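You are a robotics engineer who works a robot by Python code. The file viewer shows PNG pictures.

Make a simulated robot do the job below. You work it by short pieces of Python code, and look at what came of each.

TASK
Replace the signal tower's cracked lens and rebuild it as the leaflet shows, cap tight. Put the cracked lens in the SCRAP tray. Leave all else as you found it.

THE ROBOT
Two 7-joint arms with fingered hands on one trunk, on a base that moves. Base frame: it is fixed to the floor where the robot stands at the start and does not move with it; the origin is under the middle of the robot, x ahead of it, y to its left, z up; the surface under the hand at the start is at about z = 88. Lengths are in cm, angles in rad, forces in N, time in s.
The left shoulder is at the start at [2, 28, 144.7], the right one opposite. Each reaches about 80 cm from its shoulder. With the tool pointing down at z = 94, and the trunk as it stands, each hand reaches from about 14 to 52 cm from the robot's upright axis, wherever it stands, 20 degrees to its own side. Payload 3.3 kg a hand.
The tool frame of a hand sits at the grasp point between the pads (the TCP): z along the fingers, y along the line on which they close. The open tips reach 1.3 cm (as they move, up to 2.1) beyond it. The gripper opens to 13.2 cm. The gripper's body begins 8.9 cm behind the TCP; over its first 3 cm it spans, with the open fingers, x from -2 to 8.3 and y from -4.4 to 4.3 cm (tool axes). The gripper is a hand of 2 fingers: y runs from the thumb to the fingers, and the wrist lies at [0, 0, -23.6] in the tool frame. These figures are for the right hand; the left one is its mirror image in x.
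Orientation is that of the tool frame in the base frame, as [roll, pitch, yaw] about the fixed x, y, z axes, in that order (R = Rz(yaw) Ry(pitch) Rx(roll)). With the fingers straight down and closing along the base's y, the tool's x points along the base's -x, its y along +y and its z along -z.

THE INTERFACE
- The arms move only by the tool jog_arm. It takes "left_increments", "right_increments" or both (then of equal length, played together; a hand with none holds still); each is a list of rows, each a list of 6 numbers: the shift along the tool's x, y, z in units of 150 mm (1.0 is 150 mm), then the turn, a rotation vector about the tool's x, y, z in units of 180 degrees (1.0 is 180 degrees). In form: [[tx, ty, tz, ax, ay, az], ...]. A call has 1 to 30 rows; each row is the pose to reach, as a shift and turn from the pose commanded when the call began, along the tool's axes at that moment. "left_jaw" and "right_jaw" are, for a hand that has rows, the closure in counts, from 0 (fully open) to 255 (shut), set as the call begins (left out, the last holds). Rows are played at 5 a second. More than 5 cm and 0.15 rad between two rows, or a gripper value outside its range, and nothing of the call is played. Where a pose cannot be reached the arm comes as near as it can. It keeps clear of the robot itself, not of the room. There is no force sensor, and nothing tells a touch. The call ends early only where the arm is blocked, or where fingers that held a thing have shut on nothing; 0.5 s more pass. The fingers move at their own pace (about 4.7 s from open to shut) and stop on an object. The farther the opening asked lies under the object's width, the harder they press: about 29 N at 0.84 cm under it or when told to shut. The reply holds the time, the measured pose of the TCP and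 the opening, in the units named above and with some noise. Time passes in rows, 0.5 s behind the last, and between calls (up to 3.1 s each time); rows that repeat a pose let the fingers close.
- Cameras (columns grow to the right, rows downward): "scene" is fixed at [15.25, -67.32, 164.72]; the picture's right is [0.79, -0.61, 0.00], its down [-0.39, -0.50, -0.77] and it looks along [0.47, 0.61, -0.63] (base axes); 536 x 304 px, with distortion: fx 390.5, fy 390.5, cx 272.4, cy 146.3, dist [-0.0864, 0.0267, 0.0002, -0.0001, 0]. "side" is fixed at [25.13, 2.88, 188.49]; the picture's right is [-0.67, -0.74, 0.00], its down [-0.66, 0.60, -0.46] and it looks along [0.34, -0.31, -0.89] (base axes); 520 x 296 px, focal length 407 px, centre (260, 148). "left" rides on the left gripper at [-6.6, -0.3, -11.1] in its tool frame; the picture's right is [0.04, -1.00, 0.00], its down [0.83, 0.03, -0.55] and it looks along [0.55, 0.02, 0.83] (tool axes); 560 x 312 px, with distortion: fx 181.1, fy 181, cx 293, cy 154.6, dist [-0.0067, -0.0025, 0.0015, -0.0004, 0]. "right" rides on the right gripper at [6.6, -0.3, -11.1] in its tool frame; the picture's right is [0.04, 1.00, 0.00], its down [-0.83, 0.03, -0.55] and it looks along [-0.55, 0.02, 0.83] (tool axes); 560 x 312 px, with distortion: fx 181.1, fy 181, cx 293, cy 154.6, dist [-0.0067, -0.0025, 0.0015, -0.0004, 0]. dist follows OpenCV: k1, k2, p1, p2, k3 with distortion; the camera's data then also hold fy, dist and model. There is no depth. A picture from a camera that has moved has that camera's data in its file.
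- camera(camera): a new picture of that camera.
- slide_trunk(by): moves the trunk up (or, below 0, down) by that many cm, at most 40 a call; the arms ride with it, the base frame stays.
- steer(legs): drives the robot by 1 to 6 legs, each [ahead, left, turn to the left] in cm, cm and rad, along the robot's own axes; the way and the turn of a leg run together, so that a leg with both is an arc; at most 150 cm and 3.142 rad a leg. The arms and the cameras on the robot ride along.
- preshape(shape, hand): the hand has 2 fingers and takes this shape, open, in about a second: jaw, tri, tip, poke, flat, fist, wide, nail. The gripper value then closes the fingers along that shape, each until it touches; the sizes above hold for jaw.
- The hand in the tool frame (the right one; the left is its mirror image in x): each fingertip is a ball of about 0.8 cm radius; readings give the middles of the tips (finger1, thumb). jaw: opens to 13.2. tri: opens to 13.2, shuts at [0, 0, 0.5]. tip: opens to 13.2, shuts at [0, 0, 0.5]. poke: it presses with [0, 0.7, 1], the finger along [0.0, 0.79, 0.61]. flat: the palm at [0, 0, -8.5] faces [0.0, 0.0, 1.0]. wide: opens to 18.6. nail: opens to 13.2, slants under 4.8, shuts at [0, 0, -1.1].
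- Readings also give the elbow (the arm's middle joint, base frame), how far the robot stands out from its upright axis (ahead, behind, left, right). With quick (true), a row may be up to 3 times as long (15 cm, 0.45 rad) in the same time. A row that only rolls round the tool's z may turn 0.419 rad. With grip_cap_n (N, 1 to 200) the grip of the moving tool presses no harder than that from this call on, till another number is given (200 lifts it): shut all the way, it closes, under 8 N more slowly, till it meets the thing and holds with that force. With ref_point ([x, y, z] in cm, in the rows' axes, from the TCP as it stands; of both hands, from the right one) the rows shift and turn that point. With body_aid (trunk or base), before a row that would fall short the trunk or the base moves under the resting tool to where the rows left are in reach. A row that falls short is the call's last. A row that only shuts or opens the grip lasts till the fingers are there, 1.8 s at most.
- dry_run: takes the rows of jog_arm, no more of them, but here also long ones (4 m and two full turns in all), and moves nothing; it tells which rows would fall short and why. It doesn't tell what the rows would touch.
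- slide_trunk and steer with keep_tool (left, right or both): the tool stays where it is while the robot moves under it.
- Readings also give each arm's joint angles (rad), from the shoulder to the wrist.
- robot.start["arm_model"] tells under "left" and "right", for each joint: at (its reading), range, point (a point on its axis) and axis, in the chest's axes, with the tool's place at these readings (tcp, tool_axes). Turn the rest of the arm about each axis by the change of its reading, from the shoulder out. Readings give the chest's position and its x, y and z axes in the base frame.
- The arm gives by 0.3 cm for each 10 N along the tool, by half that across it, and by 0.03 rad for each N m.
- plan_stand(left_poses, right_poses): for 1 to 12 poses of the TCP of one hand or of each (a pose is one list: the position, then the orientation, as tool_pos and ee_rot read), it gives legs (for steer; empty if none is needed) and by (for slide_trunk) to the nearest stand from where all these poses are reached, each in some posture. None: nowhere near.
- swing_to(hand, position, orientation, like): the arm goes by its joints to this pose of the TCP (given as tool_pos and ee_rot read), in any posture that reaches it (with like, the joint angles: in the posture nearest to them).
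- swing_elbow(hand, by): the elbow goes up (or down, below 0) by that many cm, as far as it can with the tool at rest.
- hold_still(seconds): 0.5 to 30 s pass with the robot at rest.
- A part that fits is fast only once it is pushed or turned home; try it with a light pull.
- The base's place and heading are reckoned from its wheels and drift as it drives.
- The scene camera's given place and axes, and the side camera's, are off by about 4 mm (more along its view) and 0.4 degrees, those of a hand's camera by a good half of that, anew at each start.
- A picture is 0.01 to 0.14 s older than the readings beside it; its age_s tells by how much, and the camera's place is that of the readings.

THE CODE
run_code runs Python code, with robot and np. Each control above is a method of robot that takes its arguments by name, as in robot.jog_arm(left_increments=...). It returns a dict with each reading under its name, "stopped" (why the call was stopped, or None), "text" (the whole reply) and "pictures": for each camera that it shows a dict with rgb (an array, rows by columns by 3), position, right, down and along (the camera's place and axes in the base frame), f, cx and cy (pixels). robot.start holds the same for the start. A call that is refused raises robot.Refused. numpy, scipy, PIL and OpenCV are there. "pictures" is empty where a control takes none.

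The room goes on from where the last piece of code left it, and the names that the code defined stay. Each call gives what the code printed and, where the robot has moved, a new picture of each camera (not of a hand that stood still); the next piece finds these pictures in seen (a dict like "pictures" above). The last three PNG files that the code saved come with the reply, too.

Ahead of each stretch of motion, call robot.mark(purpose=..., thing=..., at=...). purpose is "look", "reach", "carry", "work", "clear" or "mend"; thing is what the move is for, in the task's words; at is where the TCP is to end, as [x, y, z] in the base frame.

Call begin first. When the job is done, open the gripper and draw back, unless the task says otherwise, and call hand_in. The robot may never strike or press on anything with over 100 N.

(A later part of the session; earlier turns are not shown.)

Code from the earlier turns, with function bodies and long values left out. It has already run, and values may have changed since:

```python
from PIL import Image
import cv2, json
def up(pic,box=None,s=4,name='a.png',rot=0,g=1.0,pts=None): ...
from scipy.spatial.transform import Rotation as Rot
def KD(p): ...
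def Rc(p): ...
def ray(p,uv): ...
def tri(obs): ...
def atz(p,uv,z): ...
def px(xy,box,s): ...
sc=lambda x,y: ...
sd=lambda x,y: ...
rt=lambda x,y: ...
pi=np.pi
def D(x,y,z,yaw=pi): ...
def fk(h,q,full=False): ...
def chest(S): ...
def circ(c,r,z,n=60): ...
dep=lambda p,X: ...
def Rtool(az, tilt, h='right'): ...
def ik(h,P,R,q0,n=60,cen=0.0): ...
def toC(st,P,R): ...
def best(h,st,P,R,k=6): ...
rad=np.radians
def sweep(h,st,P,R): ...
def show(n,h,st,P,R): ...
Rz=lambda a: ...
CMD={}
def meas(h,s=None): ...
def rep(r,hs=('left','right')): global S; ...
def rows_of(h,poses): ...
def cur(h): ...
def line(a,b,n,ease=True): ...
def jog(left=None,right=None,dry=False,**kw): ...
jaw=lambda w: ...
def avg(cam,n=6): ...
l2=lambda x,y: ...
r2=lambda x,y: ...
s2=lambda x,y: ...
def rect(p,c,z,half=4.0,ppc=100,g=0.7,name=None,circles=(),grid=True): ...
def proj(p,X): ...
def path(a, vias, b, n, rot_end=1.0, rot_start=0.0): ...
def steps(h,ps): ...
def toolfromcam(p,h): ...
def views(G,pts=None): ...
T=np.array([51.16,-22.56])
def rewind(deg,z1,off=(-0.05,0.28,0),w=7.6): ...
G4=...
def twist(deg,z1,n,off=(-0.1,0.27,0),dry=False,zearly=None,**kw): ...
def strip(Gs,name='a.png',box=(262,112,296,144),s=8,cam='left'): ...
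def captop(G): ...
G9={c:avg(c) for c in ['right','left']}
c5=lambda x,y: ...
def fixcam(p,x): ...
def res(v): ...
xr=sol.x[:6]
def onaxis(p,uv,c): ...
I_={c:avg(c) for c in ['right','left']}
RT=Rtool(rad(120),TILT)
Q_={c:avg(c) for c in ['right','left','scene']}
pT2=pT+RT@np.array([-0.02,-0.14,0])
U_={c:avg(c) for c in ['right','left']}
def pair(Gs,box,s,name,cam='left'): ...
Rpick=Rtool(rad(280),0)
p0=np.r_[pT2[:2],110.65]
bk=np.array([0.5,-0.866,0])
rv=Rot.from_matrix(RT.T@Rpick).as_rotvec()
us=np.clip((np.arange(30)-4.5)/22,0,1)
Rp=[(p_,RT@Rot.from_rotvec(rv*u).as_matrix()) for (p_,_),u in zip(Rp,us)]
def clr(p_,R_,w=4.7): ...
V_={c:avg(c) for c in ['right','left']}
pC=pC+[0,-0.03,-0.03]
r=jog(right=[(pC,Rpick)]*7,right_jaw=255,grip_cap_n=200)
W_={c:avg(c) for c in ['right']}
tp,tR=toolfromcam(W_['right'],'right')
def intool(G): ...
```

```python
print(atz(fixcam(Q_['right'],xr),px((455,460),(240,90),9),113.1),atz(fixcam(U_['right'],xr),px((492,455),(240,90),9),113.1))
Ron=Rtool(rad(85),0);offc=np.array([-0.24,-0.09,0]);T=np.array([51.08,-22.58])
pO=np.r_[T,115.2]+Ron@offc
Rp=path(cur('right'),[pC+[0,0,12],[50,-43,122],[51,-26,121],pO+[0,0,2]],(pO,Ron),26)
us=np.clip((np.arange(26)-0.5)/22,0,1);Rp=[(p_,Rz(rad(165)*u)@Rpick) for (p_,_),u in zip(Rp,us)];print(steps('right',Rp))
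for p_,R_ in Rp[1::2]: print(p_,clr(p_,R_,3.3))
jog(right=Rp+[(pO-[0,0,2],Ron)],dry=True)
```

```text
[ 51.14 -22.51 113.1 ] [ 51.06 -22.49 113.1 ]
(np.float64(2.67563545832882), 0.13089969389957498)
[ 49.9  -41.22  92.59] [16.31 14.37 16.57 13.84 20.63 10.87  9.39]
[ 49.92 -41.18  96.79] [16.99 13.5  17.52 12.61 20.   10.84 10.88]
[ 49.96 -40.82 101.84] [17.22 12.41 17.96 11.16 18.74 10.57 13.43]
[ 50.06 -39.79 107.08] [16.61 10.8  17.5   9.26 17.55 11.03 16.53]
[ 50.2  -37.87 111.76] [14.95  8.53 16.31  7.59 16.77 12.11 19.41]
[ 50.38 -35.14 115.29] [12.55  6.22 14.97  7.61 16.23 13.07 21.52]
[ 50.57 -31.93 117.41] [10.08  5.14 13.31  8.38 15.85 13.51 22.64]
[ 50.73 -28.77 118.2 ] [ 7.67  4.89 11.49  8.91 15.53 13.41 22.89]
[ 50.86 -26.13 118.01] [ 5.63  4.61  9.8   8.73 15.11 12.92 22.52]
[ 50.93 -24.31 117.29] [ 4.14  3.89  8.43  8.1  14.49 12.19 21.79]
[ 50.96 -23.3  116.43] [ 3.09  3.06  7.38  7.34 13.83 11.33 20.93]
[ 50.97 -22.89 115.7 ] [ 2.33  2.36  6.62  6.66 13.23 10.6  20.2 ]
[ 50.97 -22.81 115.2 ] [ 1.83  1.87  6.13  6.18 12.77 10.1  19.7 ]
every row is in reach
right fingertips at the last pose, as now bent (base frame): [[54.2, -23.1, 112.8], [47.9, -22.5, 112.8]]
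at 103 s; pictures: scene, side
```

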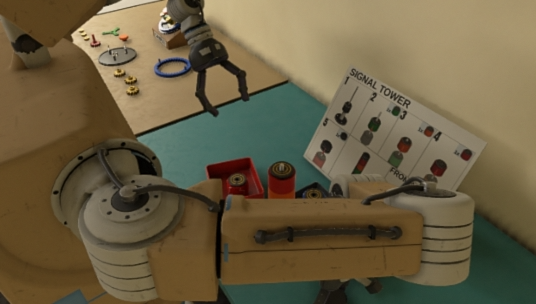

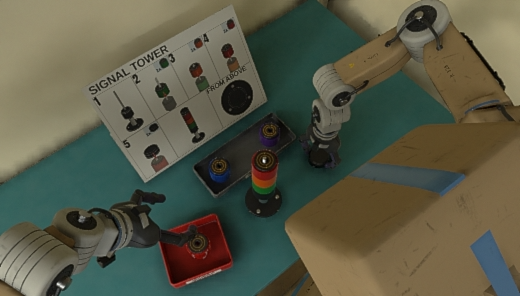

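```python
robot.mark(purpose='carry',thing='cap',at=list(map(float,pO)))
r=jog(right=Rp);print(r['right_fingertips'],r['chest position'])
X_={c:avg(c) for c in ['right','left','side']};tp,tR=toolfromcam(X_['right'],'right');print(tp)
pair([V_,X_],(252,120,304,200),11,'b.png')
Image.fromarray(np.hstack([rect(intool(g),(0.22,-0.1),0.9,3.4,65,0.6,None,(2.35,)) for g in (W_,X_)]+[rect(fixcam(X_['right'],xr),(tp+tR@[0.22,0.1,0])[:2],107.5,3.4,65,0.6,None,(2.75,))])).save('a.png')
up(X_['right'],(190,40,400,200),5,'c.png',g=0.6)
```

```text
t 108.1 stopped None
right [50.84, -22.66, 115.28] [3.14, 0.003, 1.486] w 4.93 q [2.269, 0.099, -2.039, 1.848, -1.011, 0.559, -2.882] elb [41.66, -41.14, 152.72]
   meas-cmd [-0.13  0.15  0.08] deg [-0.18 -0.08  0.14]
[[0.03, 3.37, 0.37], [-0.02, -3.2, 0.36]] [16.92, -12.77, 134.55]
[ 50.96 -22.81 115.28]
at 108 s; pictures: scene, right, side, b.png, a.png, c.png
```

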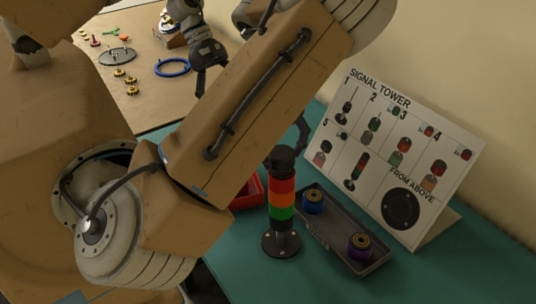

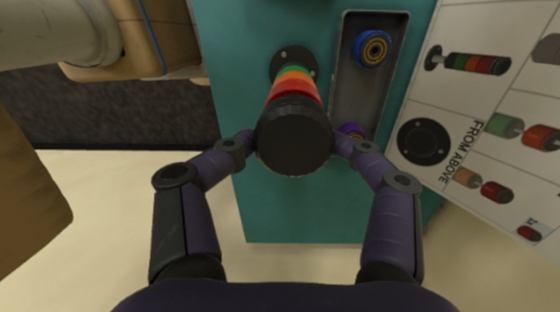

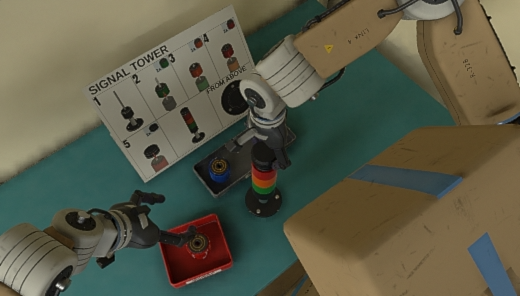

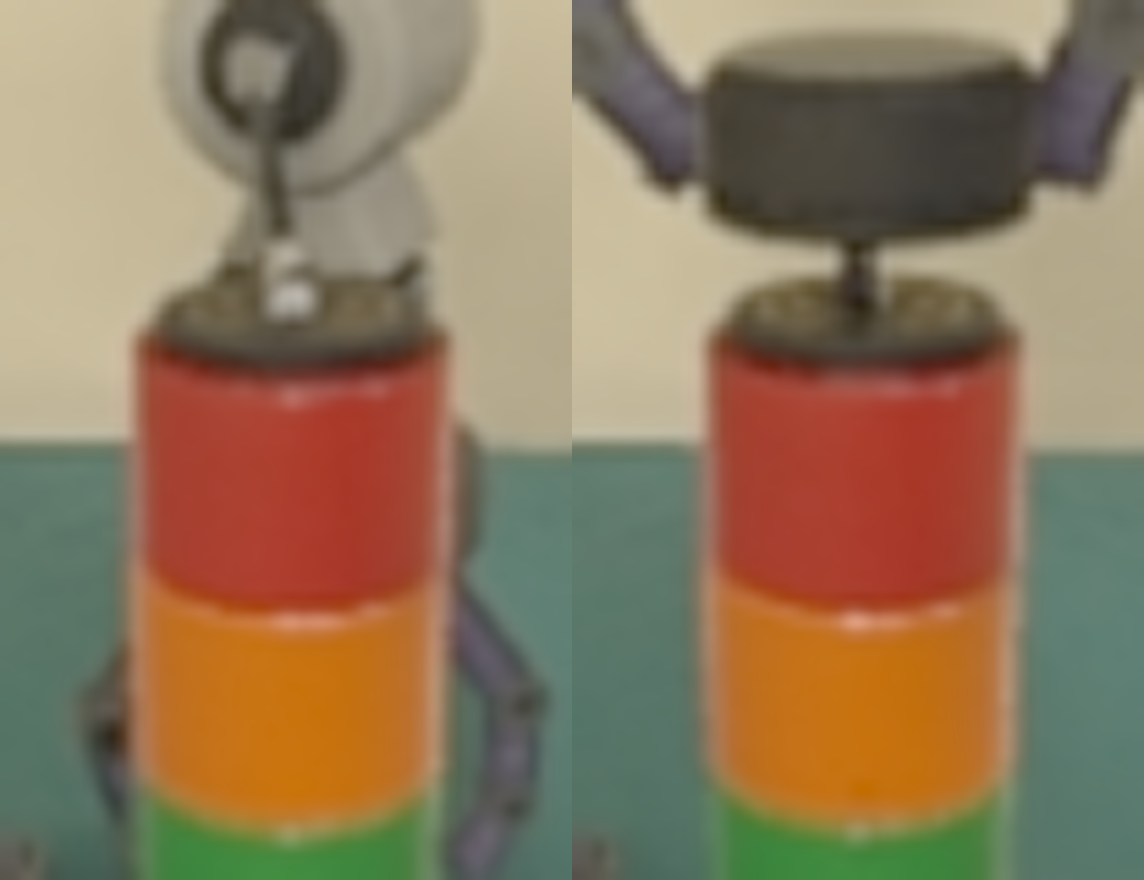

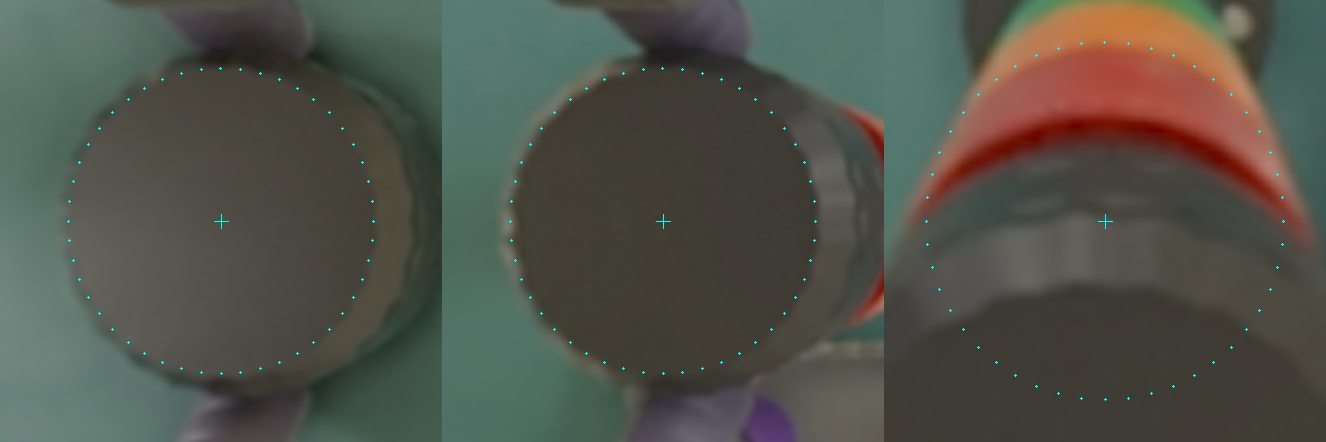

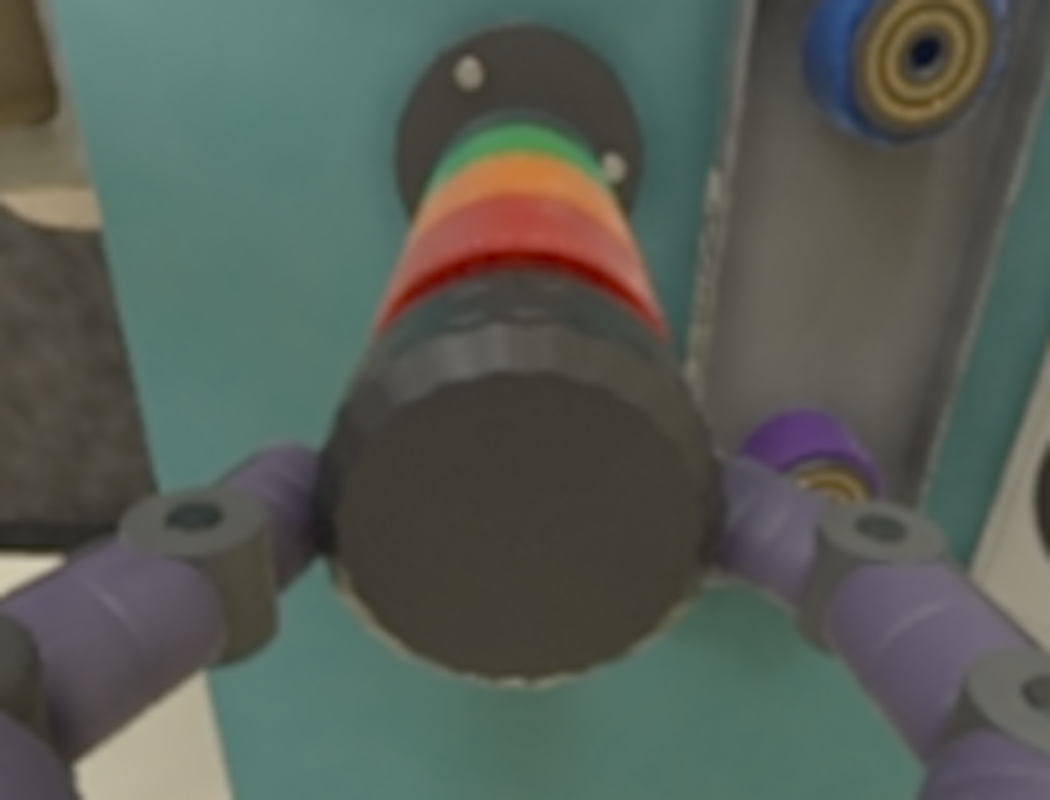

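```python
T=np.array([51.1,-22.57])
Rp=[(np.r_[T,z]+Ron@offc,Ron) for z in (114.8,114.3,113.9,113.55,113.25)]
robot.mark(purpose='carry',thing='cap',at=list(map(float,Rp[-1][0])))
r=jog(right=Rp);print(r['right_fingertips'])
Y0={c:avg(c) for c in ['right','left']};tp,tR=toolfromcam(Y0['right'],'right');print(tp)
pair([X_,Y0],(252,120,304,200),11,'b.png')
def capz(G):
    Y=G['left']['rgb']@[0.299,0.587,0.114];g=Y[:,274:282].mean(1);b=g[192:195].mean()
    return (g[178:192]/b).round(2)
print(capz(Y0))
twist(-330,113.1,24,off=offc,dry=True)
```

```text
t 109.4 stopped None
right [50.97, -22.66, 113.3] [3.14, 0.003, 1.484] w 4.95 q [2.225, 0.093, -2.054, 1.855, -0.995, 0.506, -2.873] elb [42.56, -41.15, 151.46]
   meas-cmd [-0.02  0.14  0.05] deg [-0.18 -0.08  0.03]
[[0.03, 3.37, 0.37], [-0.02, -3.2, 0.36]]
[ 50.98 -22.81 113.48]
[0.21 0.23 0.24 0.29 0.45 0.5  0.53 0.55 0.61 0.8  0.99 1.   0.99 0.99]
every row is in reach
right fingertips at the last pose, as now bent (base frame): [[54.1, -21.4, 112.7], [48.3, -24.1, 112.7]]
at 109 s; pictures: scene, right, side, b.png
```

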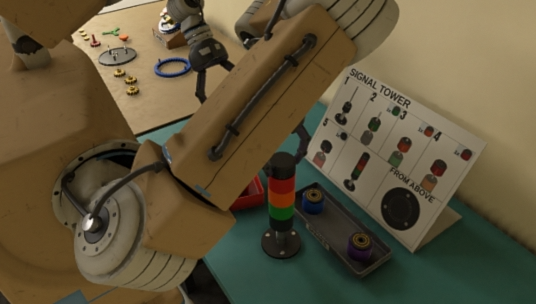

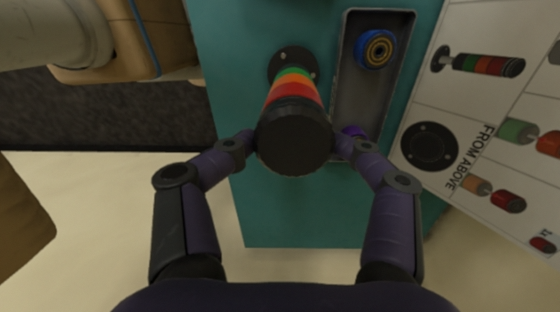

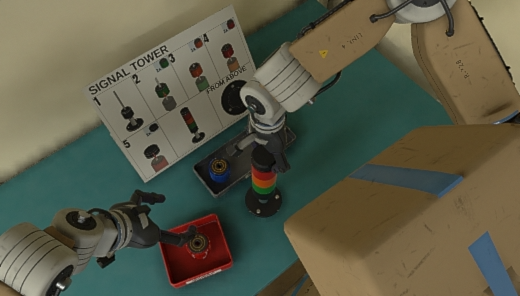

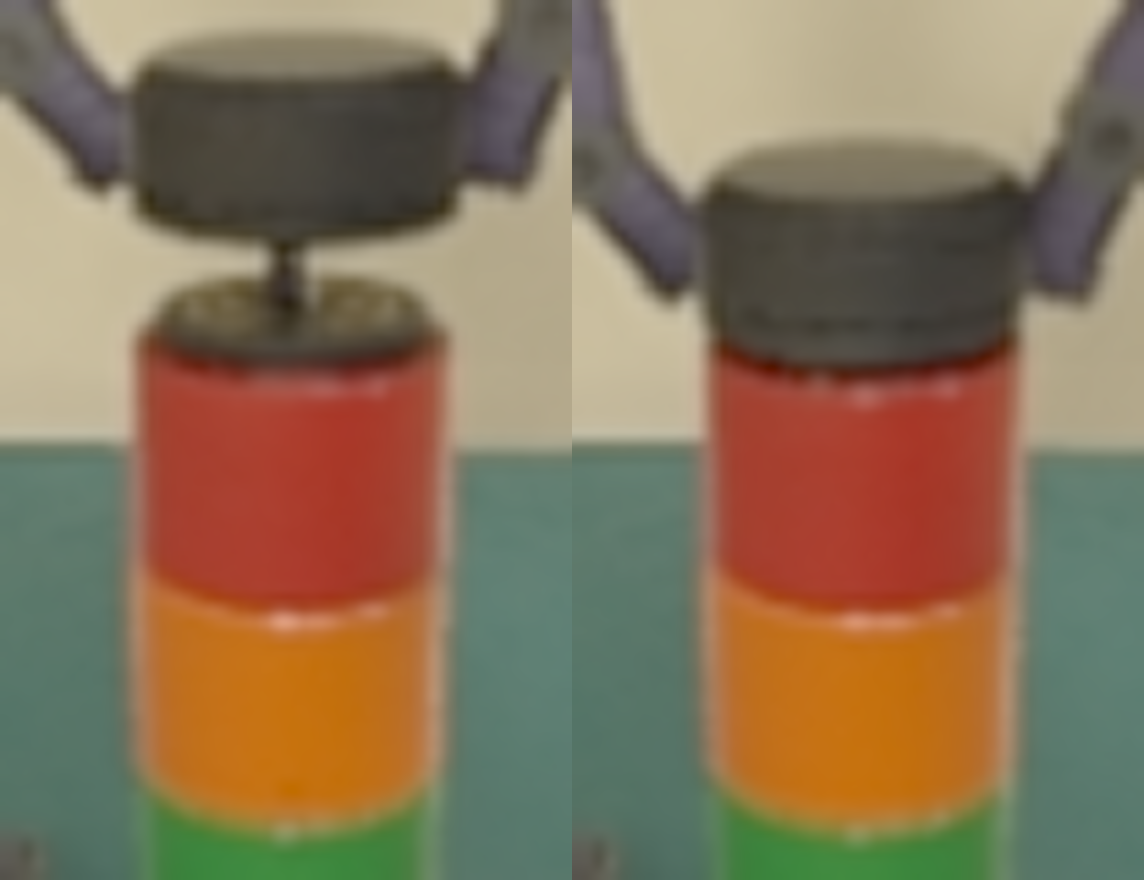

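```python
robot.mark(purpose='work',thing='cap',at=[51.1,-22.57,113.05])
r=twist(-326,113.05,24,off=offc,zearly=113.15)
Y1={c:avg(c) for c in ['right','left']};tp,tR=toolfromcam(Y1['right'],'right');print(tp)
pair([Y0,Y1],(252,120,304,200),11,'b.png');print(capz(Y0),capz(Y1),sep='\n')
```

```text
t 114.7 stopped None
right [51.2, -22.83, 113.21] [-3.141, 0.006, 2.074] w 4.93 q [2.096, 0.136, -1.883, 1.82, -1.213, 0.438, 2.751] elb [43.99, -42.08, 148.75]
   meas-cmd [ 0.06 -0.01  0.16] deg [-0.32 -0.14 -0.17]
[[0.03, 3.37, 0.37], [-0.02, -3.2, 0.36]]
[ 51.1  -22.81 113.28]
[0.21 0.23 0.24 0.29 0.45 0.5  0.53 0.55 0.61 0.8  0.99 1.   0.99 0.99]
[0.21 0.19 0.21 0.38 0.48 0.5  0.52 0.55 0.71 0.94 1.   0.99 0.99 0.99]
at 115 s; pictures: scene, right, side, b.png
```

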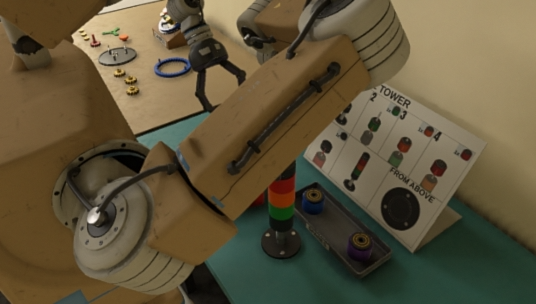

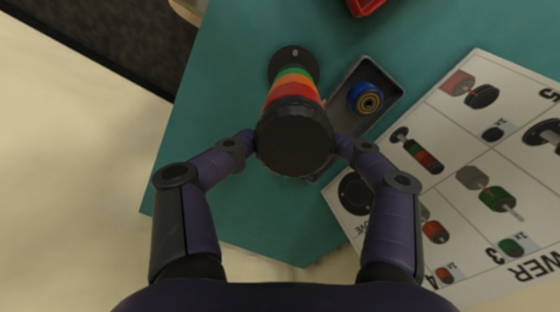

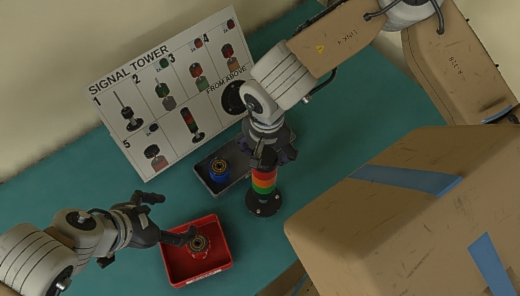

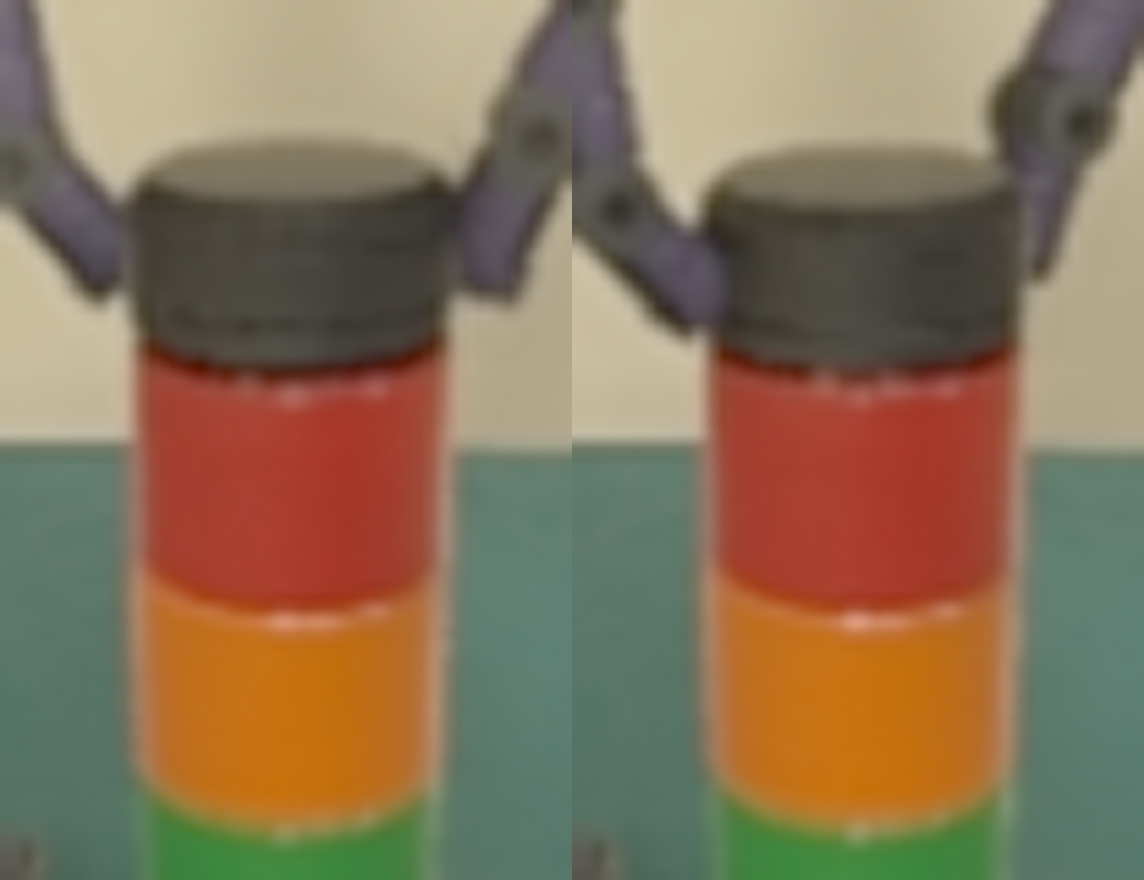

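```python
def regrip(deg,z):
    robot.mark(purpose='reach',thing='cap',at=[51.1,-22.57,z])
    r=rewind(deg,z,off=(-0.17,0.12,0))
    if r['stopped']: return None
    r=jog(right=[CMD['right']],right_jaw=255);print(r['right_fingertips'])
    if not 4.5<r['right_width']<5.3: return None
    return np.array([-0.17,0.5*0.12-0.5*np.mean([t[1] for t in r['right_fingertips']]),0])
of=regrip(326,113.28)
if of is not None:
    robot.mark(purpose='work',thing='cap',at=[51.1,-22.57,113.08])
    r=twist(-326,113.08,22,off=of)
Y2={c:avg(c) for c in ['right','left']};tp,tR=toolfromcam(Y2['right'],'right');print(tp)
pair([Y1,Y2],(252,120,304,200),11,'b.png');print(capz(Y1),capz(Y2),sep='\n')
```

```text
t 119.2 stopped None
right [51.19, -22.69, 113.17] [3.138, 0.006, 1.484] w 7.75 q [2.398, -0.021, -2.316, 1.88, -0.634, 0.586, -2.761] elb [39.63, -38.39, 154.73]
   meas-cmd [-0.01  0.06 -0.11] deg [-0.36 -0.18  0.03]
t 121.1 stopped None
right [51.07, -22.62, 113.08] [3.139, 0.005, 1.479] w 4.83 q [2.396, -0.021, -2.316, 1.881, -0.634, 0.583, -2.756] elb [39.69, -38.07, 154.79]
   meas-cmd [-0.13  0.13 -0.2 ] deg [-0.3  -0.12 -0.26]
[[0.08, 3.25, 0.44], [0.04, -3.33, 0.4]]
t 125.9 stopped None
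right [51.27, -22.69, 113.1] [3.141, 0.0, 2.074] w 4.82 q [2.089, 0.133, -1.885, 1.813, -1.21, 0.436, 2.745] elb [44.12, -42.29, 148.19]
   meas-cmd [ 0.02 -0.01  0.02] deg [ 0.02 -0.03 -0.17]
[[0.08, 3.25, 0.44], [0.04, -3.33, 0.4]]
[ 51.17 -22.65 113.02]
[0.21 0.19 0.21 0.38 0.48 0.5  0.52 0.55 0.71 0.94 1.   0.99 0.99 0.99]
[0.21 0.21 0.32 0.45 0.49 0.51 0.53 0.6  0.82 0.98 1.   0.99 0.99 1.  ]
at 126 s; pictures: scene, side, b.png
```

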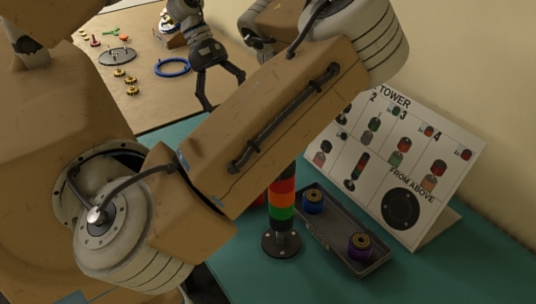

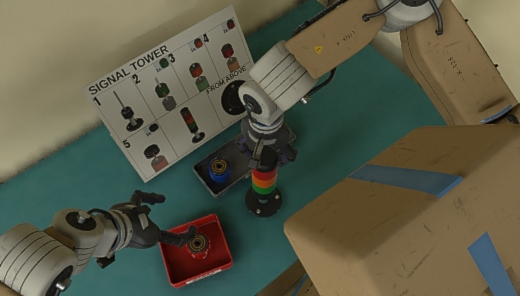

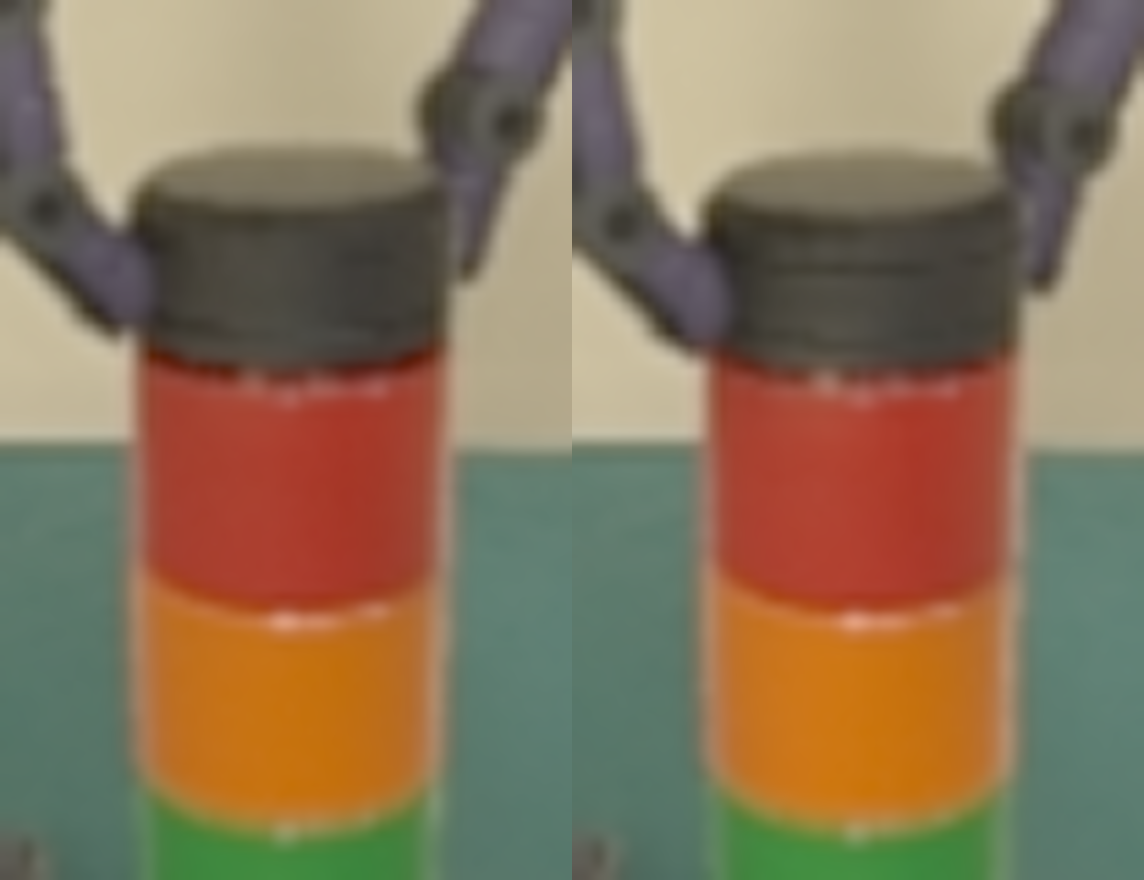

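```python
of=regrip(326,113.25)
if of is not None:
    Y3a={'right':avg('right')}
    robot.mark(purpose='work',thing='cap',at=[51.1,-22.57,113.08])
    r=twist(-326,113.08,22,off=of)
Y3={c:avg(c) for c in ['right','left']};tp,tR=toolfromcam(Y3['right'],'right');print(tp)
pair([Y2,Y3],(252,120,304,200),11,'b.png');print(capz(Y2),capz(Y3),sep='\n')
pair([Y3a,Y3],(245,90,340,185),6.5,'a.png','right')
```

```text
t 130.5 stopped None
right [51.18, -22.64, 113.3] [-3.14, 0.0, 1.487] w 7.58 q [2.395, -0.016, -2.313, 1.876, -0.637, 0.588, -2.768] elb [39.63, -38.67, 154.78]
   meas-cmd [-0.02  0.11  0.05] deg [0.01 0.09 0.2 ]
t 132.6 stopped None
right [51.23, -22.75, 113.3] [-3.139, -0.002, 1.483] w 4.79 q [2.393, -0.014, -2.313, 1.876, -0.637, 0.588, -2.766] elb [39.64, -38.44, 154.57]
   meas-cmd [ 0.03 -0.    0.05] deg [ 0.13  0.14 -0.03]
[[-0.07, 3.04, 0.53], [0.0, -3.26, 0.36]]
t 137.4 stopped None
right [51.22, -22.66, 113.09] [-3.137, -0.002, 2.077] w 4.78 q [2.077, 0.136, -1.868, 1.801, -1.236, 0.435, 2.73] elb [44.16, -41.99, 148.05]
   meas-cmd [-0.06  0.    0.01] deg [-0.03  0.29  0.  ]
[[-0.07, 3.04, 0.53], [0.0, -3.26, 0.36]]
[ 51.3  -22.61 113.16]
[0.21 0.21 0.32 0.45 0.49 0.51 0.53 0.6  0.82 0.98 1.   0.99 0.99 1.  ]
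[0.19 0.23 0.38 0.48 0.49 0.51 0.53 0.68 0.95 0.98 0.98 0.98 0.98 0.99]
at 137 s; pictures: scene, side, b.png, a.png
```

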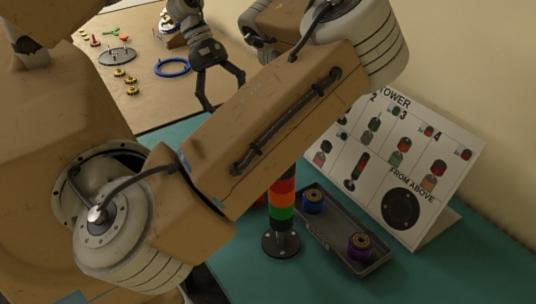

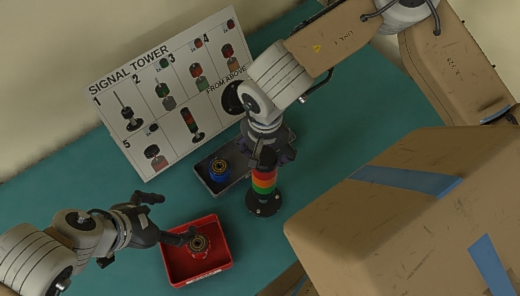

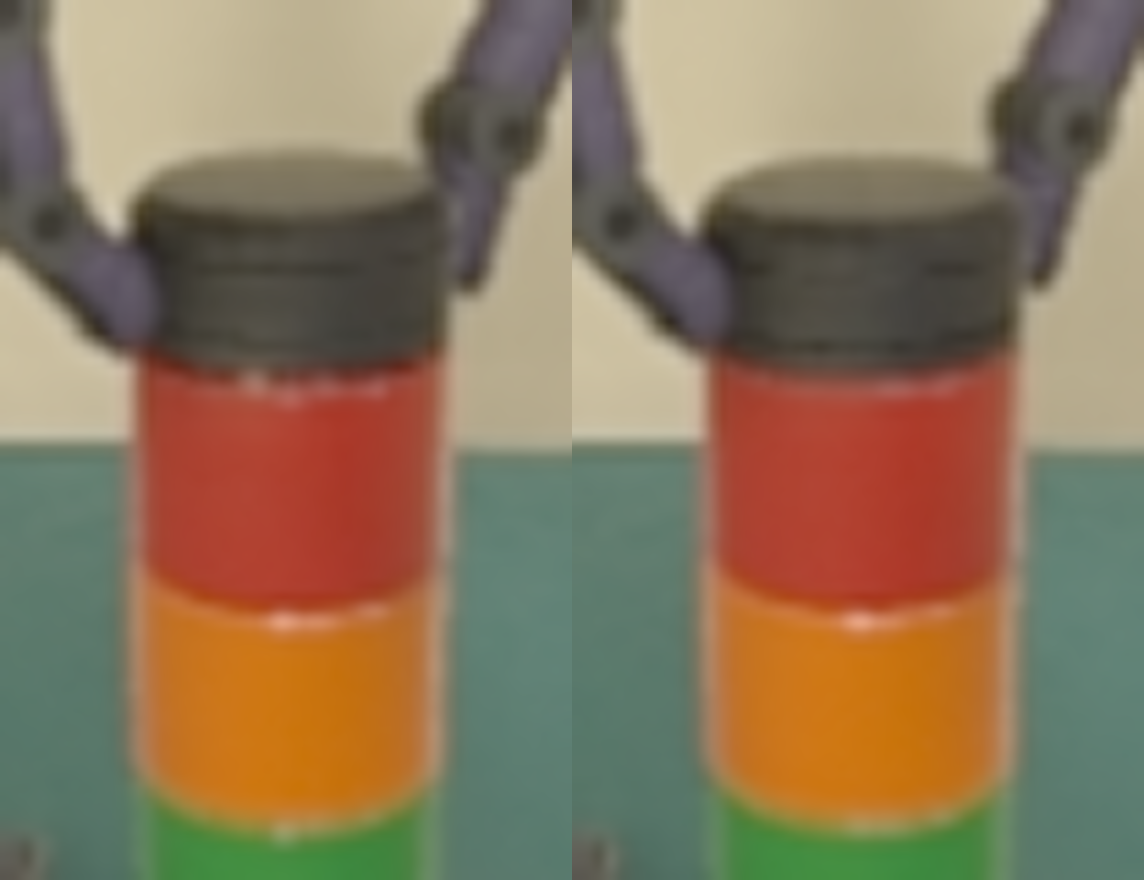

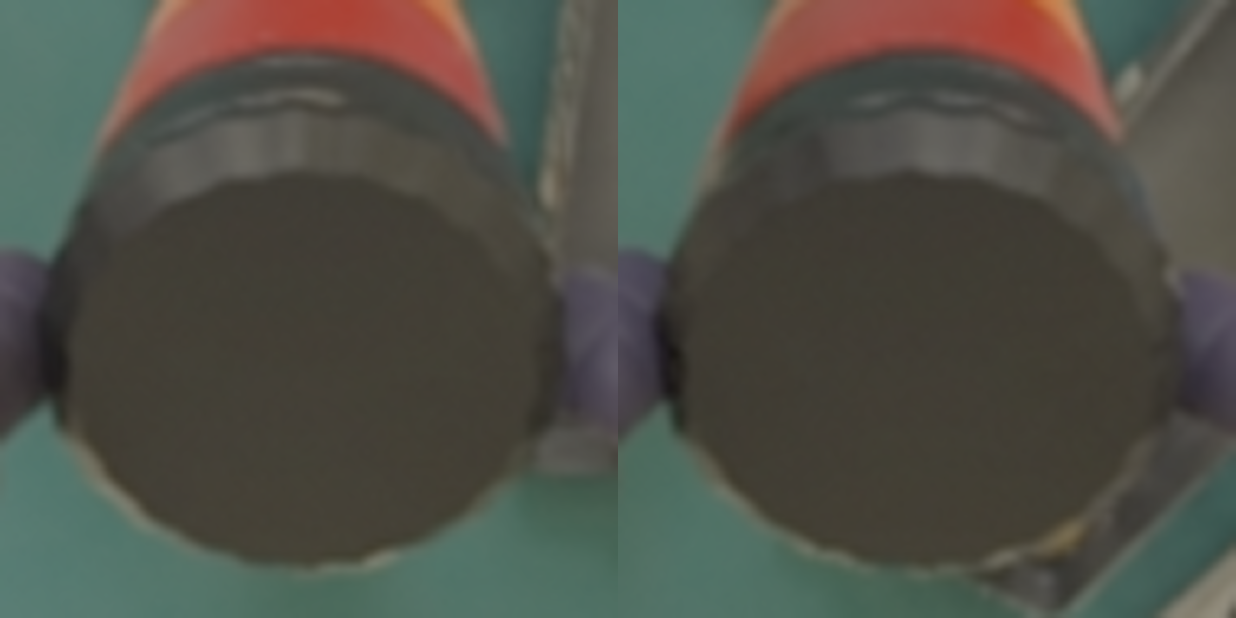

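```python
of=regrip(240,113.18)
def lag():
    p,R=meas('right');_,R2=toolfromcam(robot.camera(camera='right')['pictures']['right'],'right')
    return [round(float(np.degrees(Rot.from_matrix(x@CMD['right'][1].T).as_rotvec()[2])),2) for x in (R,R2)]
Z=[];tot=978
if of is not None:
    Z.append({'right':avg('right',4)})
    robot.mark(purpose='work',thing='cap',at=[51.1,-22.57,113.08])
    for d,n in [(80,8),(25,4),(20,3),(20,3),(20,3)]:
        r=twist(-d,113.08,n,off=of);tot+=d
        if r['stopped']: break
        lg=lag();print('total',tot,'lag',lg);Z.append({'right':avg('right',4)})
        if np.mean(lg)>0.7: break
Y4={c:avg(c) for c in ['right','left']}
pair([Y3,Y4],(252,120,304,200),11,'b.png');print(capz(Y3),capz(Y4),sep='\n')
pair(Z[-3:],(245,90,340,185),5,'a.png','right')
```

```text
t 141.1 stopped None
right [50.87, -22.64, 113.29] [3.139, 0.004, -0.015] w 7.58 q [2.349, 0.016, -2.239, 1.874, -0.742, 0.569, -1.295] elb [40.38, -39.17, 154.18]
   meas-cmd [-0.06  0.05  0.11] deg [-0.14  0.23  0.14]
t 142.9 stopped None
right [51.03, -22.58, 113.32] [3.137, 0.003, -0.019] w 4.87 q [2.347, 0.014, -2.239, 1.876, -0.742, 0.565, -1.288] elb [40.38, -39.17, 154.18]
   meas-cmd [0.1  0.11 0.14] deg [-0.26  0.18 -0.09]
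[[-0.05, 3.13, 0.49], [-0.02, -3.27, 0.39]]
t 144.9 stopped None
right [50.98, -22.36, 113.18] [3.14, -0.003, -1.418] w 4.82 q [2.227, 0.077, -2.061, 1.843, -0.984, 0.513, 0.031] elb [42.16, -40.79, 151.36]
   meas-cmd [0.   0.06 0.1 ] deg [-0.18  0.06 -0.25]
[[-0.05, 3.13, 0.49], [-0.02, -3.27, 0.39]]
total 1058 lag [-0.25, -0.15]
t 146.0 stopped None
right [51.03, -22.19, 113.09] [3.138, 0.004, -1.85] w 4.84 q [2.194, 0.094, -2.021, 1.833, -1.037, 0.497, 0.443] elb [42.88, -41.17, 150.75]
   meas-cmd [-0.03  0.19  0.01] deg [0.28 0.13 0.  ]
[[-0.05, 3.13, 0.49], [-0.02, -3.27, 0.39]]
total 1083 lag [0.0, 0.02]
t 146.9 stopped None
right [51.2, -22.24, 113.08] [3.138, -0.002, -2.195] w 4.84 q [2.159, 0.103, -1.974, 1.819, -1.1, 0.483, 0.764] elb [43.56, -41.13, 149.85]
   meas-cmd [0.08 0.14 0.  ] deg [0.03 0.23 0.24]
[[-0.05, 3.13, 0.49], [-0.02, -3.27, 0.39]]
total 1103 lag [0.24, 0.26]
t 147.9 stopped None
right [51.27, -22.4, 113.25] [3.137, 0.0, -2.545] w 4.84 q [2.122, 0.119, -1.925, 1.815, -1.159, 0.459, 1.098] elb [44.03, -41.8, 149.12]
   meas-cmd [ 0.08 -0.    0.17] deg [0.22 0.15 0.18]
[[-0.05, 3.13, 0.49], [-0.02, -3.27, 0.39]]
total 1123 lag [0.18, 0.14]
t 148.9 stopped None
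right [51.31, -22.45, 113.25] [3.139, -0.001, -2.89] w 4.84 q [2.107, 0.127, -1.902, 1.812, -1.185, 0.449, 1.433] elb [44.13, -41.83, 148.86]
   meas-cmd [ 0.07 -0.01  0.17] deg [0.13 0.09 0.42]
[[-0.05, 3.13, 0.49], [-0.02, -3.27, 0.39]]
total 1143 lag [0.42, 0.44]
[0.19 0.23 0.38 0.48 0.49 0.51 0.53 0.68 0.95 0.98 0.98 0.98 0.98 0.99]
[0.26 0.32 0.4  0.43 0.44 0.45 0.5  0.7  0.88 0.9  0.88 0.89 0.93 0.96]
at 149 s; pictures: scene, right, side, b.png, a.png
```

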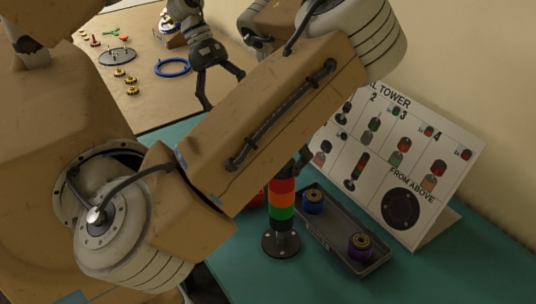

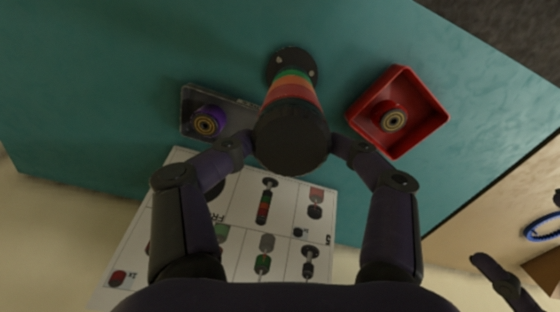

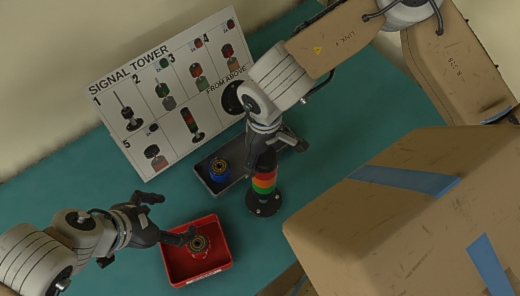

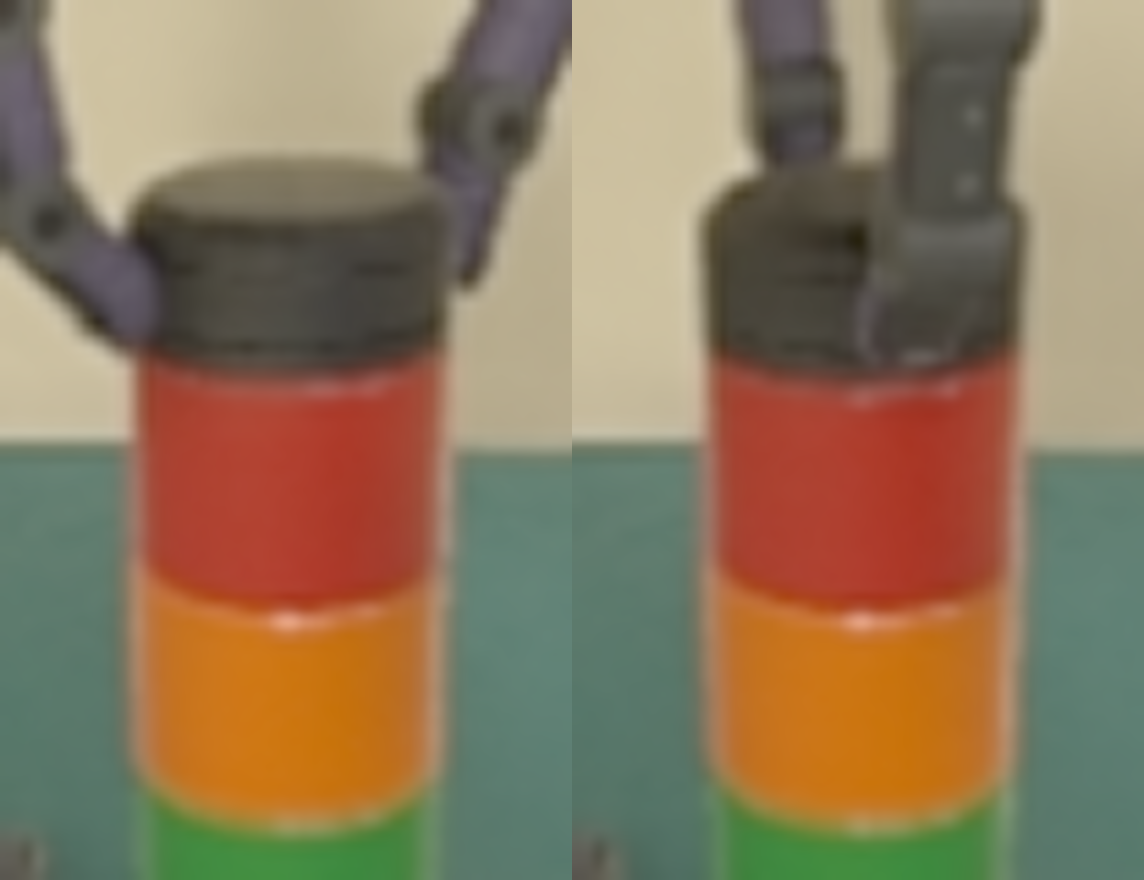

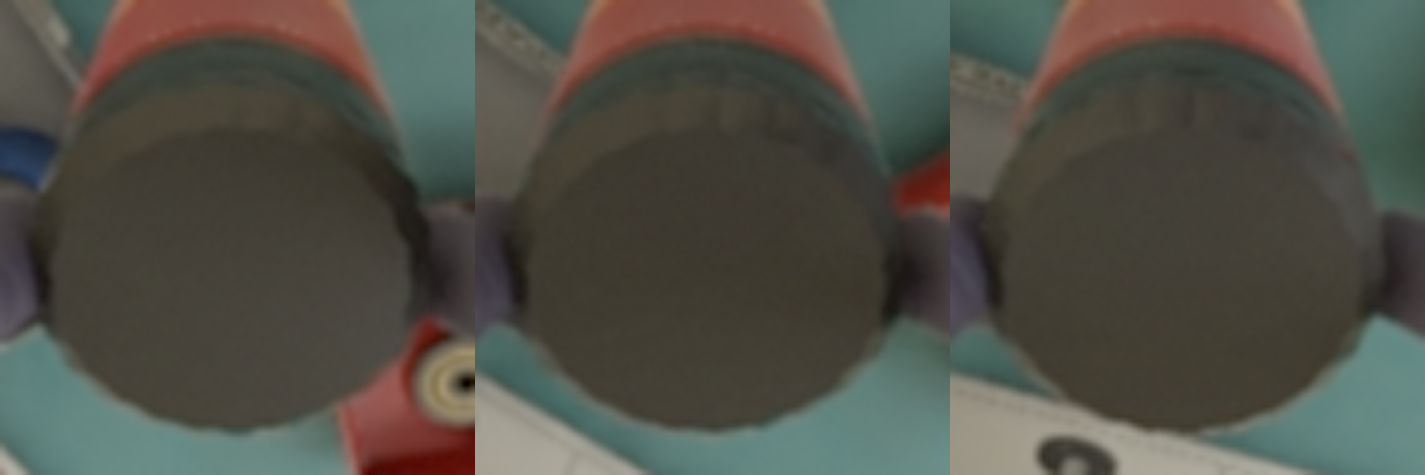

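```python
from scipy.ndimage import gaussian_filter1d as gf
def polar(G,c=(0.17,0.07),z=0.9,r0=1.9,r1=3.7):
    p=intool(G);th=rad(np.arange(-90,270,0.5));rs=np.arange(r0,r1,0.02)
    X=c[0]+rs[:,None]*np.cos(th);Y=c[1]+rs[:,None]*np.sin(th)
    uv=proj(p,np.c_[X.ravel(),Y.ravel(),np.full(X.size,z)]).reshape(*X.shape,2).astype(np.float32)
    return cv2.remap(p['rgb'].astype(np.float32),uv[...,0],uv[...,1],cv2.INTER_CUBIC),th,rs
def ribs(G,N=None):
    im,th,rs=polar(G);Y=im@np.array([0.299,0.587,0.114]);sel=(th>rad(130))&(th<rad(230));k=(rs>2.15)&(rs<2.7)
    d=np.gradient(Y,axis=0)[k][:,sel]**2;e=(d*rs[k,None]).sum(0)/d.sum(0);t=th[sel]
    e=e-np.polyval(np.polyfit(t-pi,e,4),t-pi);w=np.hanning(len(t))**.5
    if N is None: return [(n,round(abs((e*w*np.exp(-1j*n*(t-pi))).sum()/w.sum())*2,3)) for n in range(14,34,2)]
    c=(e*w*np.exp(-1j*N*(t-pi))).sum()/w.sum()*2;return round(abs(c),3),round(np.degrees(np.angle(c))/N,1)
print([(a,float(b)) for a,b in ribs(Y3)])
for n in (20,24): print(n,[tuple(map(float,ribs(g,n))) for g in [Y3a,Y3]+Z])
Image.fromarray(np.vstack([cv2.resize((255*(np.clip(polar(g)[0],0,255)/255)**0.5).astype(np.uint8),None,fx=2,fy=1.6) for g in Z])).save('a.png')
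```

```text
[(14, 0.015), (16, 0.016), (18, 0.012), (20, 0.01), (22, 0.021), (24, 0.024), (26, 0.015), (28, 0.004), (30, 0.004), (32, 0.003)]
20 [(0.004, -3.9), (0.01, -3.2), (0.005, -1.9), (0.034, -3.4), (0.011, 8.8), (0.016, -6.0), (0.014, -6.8), (0.026, -8.8)]
24 [(0.02, -4.5), (0.024, -4.7), (0.019, -4.5), (0.024, -3.9), (0.024, -3.8), (0.014, -5.4), (0.015, -6.4), (0.015, 7.1)]
at 149 s; pictures: a.png
```

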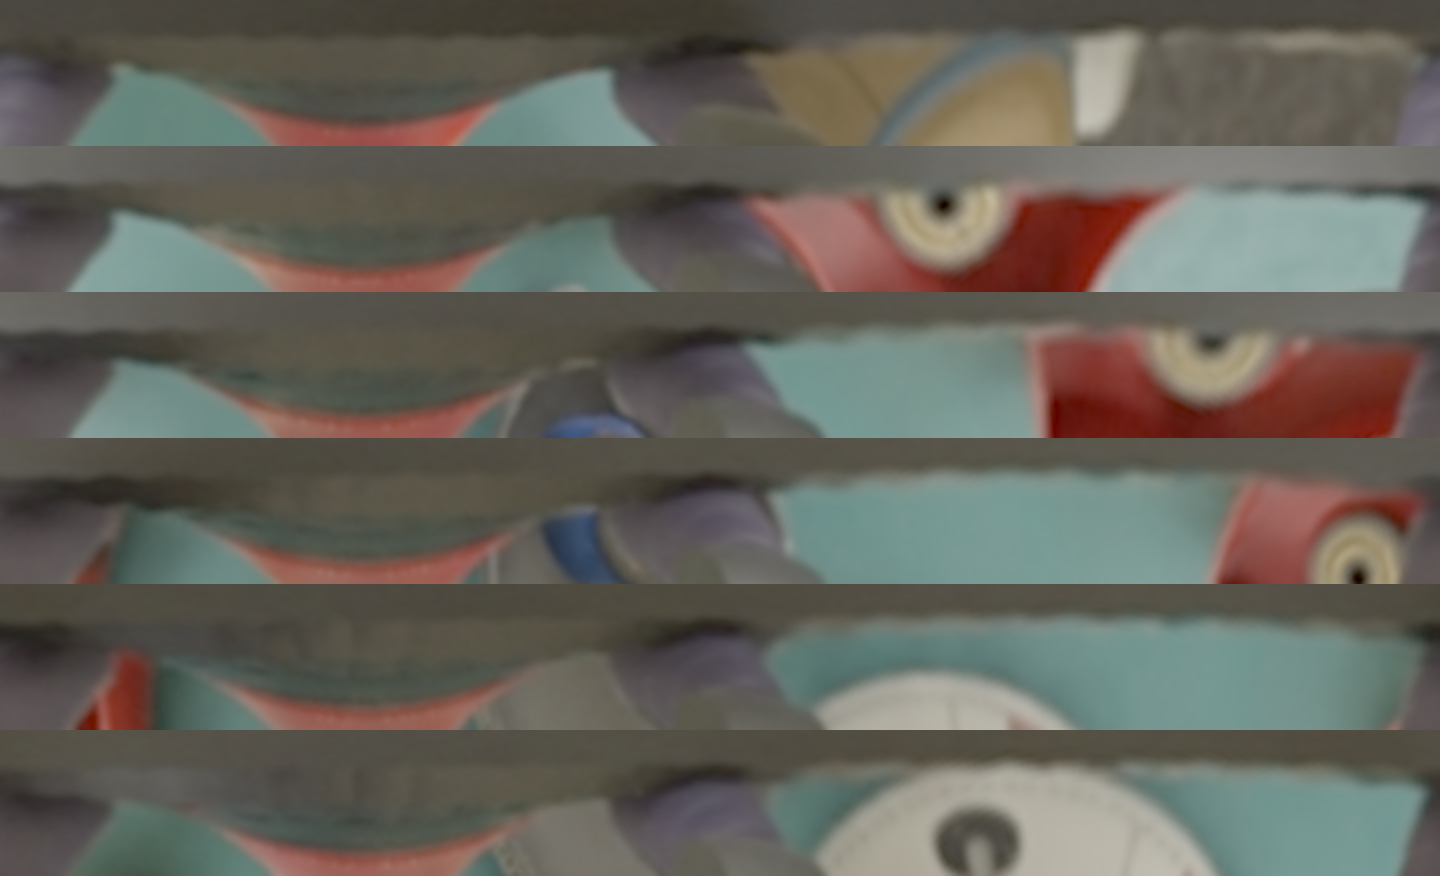

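```python
robot.mark(purpose='work',thing='cap',at=[51.1,-22.57,113.08])
for d,n in [(20,3),(20,3)]:
    r=twist(-d,113.08,n,off=of);tot+=d
    if r['stopped']: break
    lg=lag();Z.append({'right':avg('right',6)});print('total',tot,'lag',lg,'ribs',ribs(Z[-1],24))
    if np.mean(lg)>0.9: break
Image.fromarray(np.vstack([cv2.resize((255*(np.clip(polar(g)[0],0,255)/255)**0.5).astype(np.uint8),None,fx=2,fy=2.2) for g in Z[-5:]])).save('a.png')
```

```text
t 149.9 stopped None
right [51.17, -22.52, 113.11] [3.14, -0.001, 3.052] w 4.84 q [2.072, 0.133, -1.855, 1.801, -1.243, 0.428, 1.758] elb [44.2, -42.09, 148.09]
   meas-cmd [-0.11 -0.03  0.03] deg [0.1  0.05 0.87]
[[-0.05, 3.13, 0.49], [-0.02, -3.27, 0.39]]
total 1163 lag [0.87, 1.06] ribs (np.float64(0.015), np.float64(7.5))
at 150 s; pictures: scene, right, side, a.png
```

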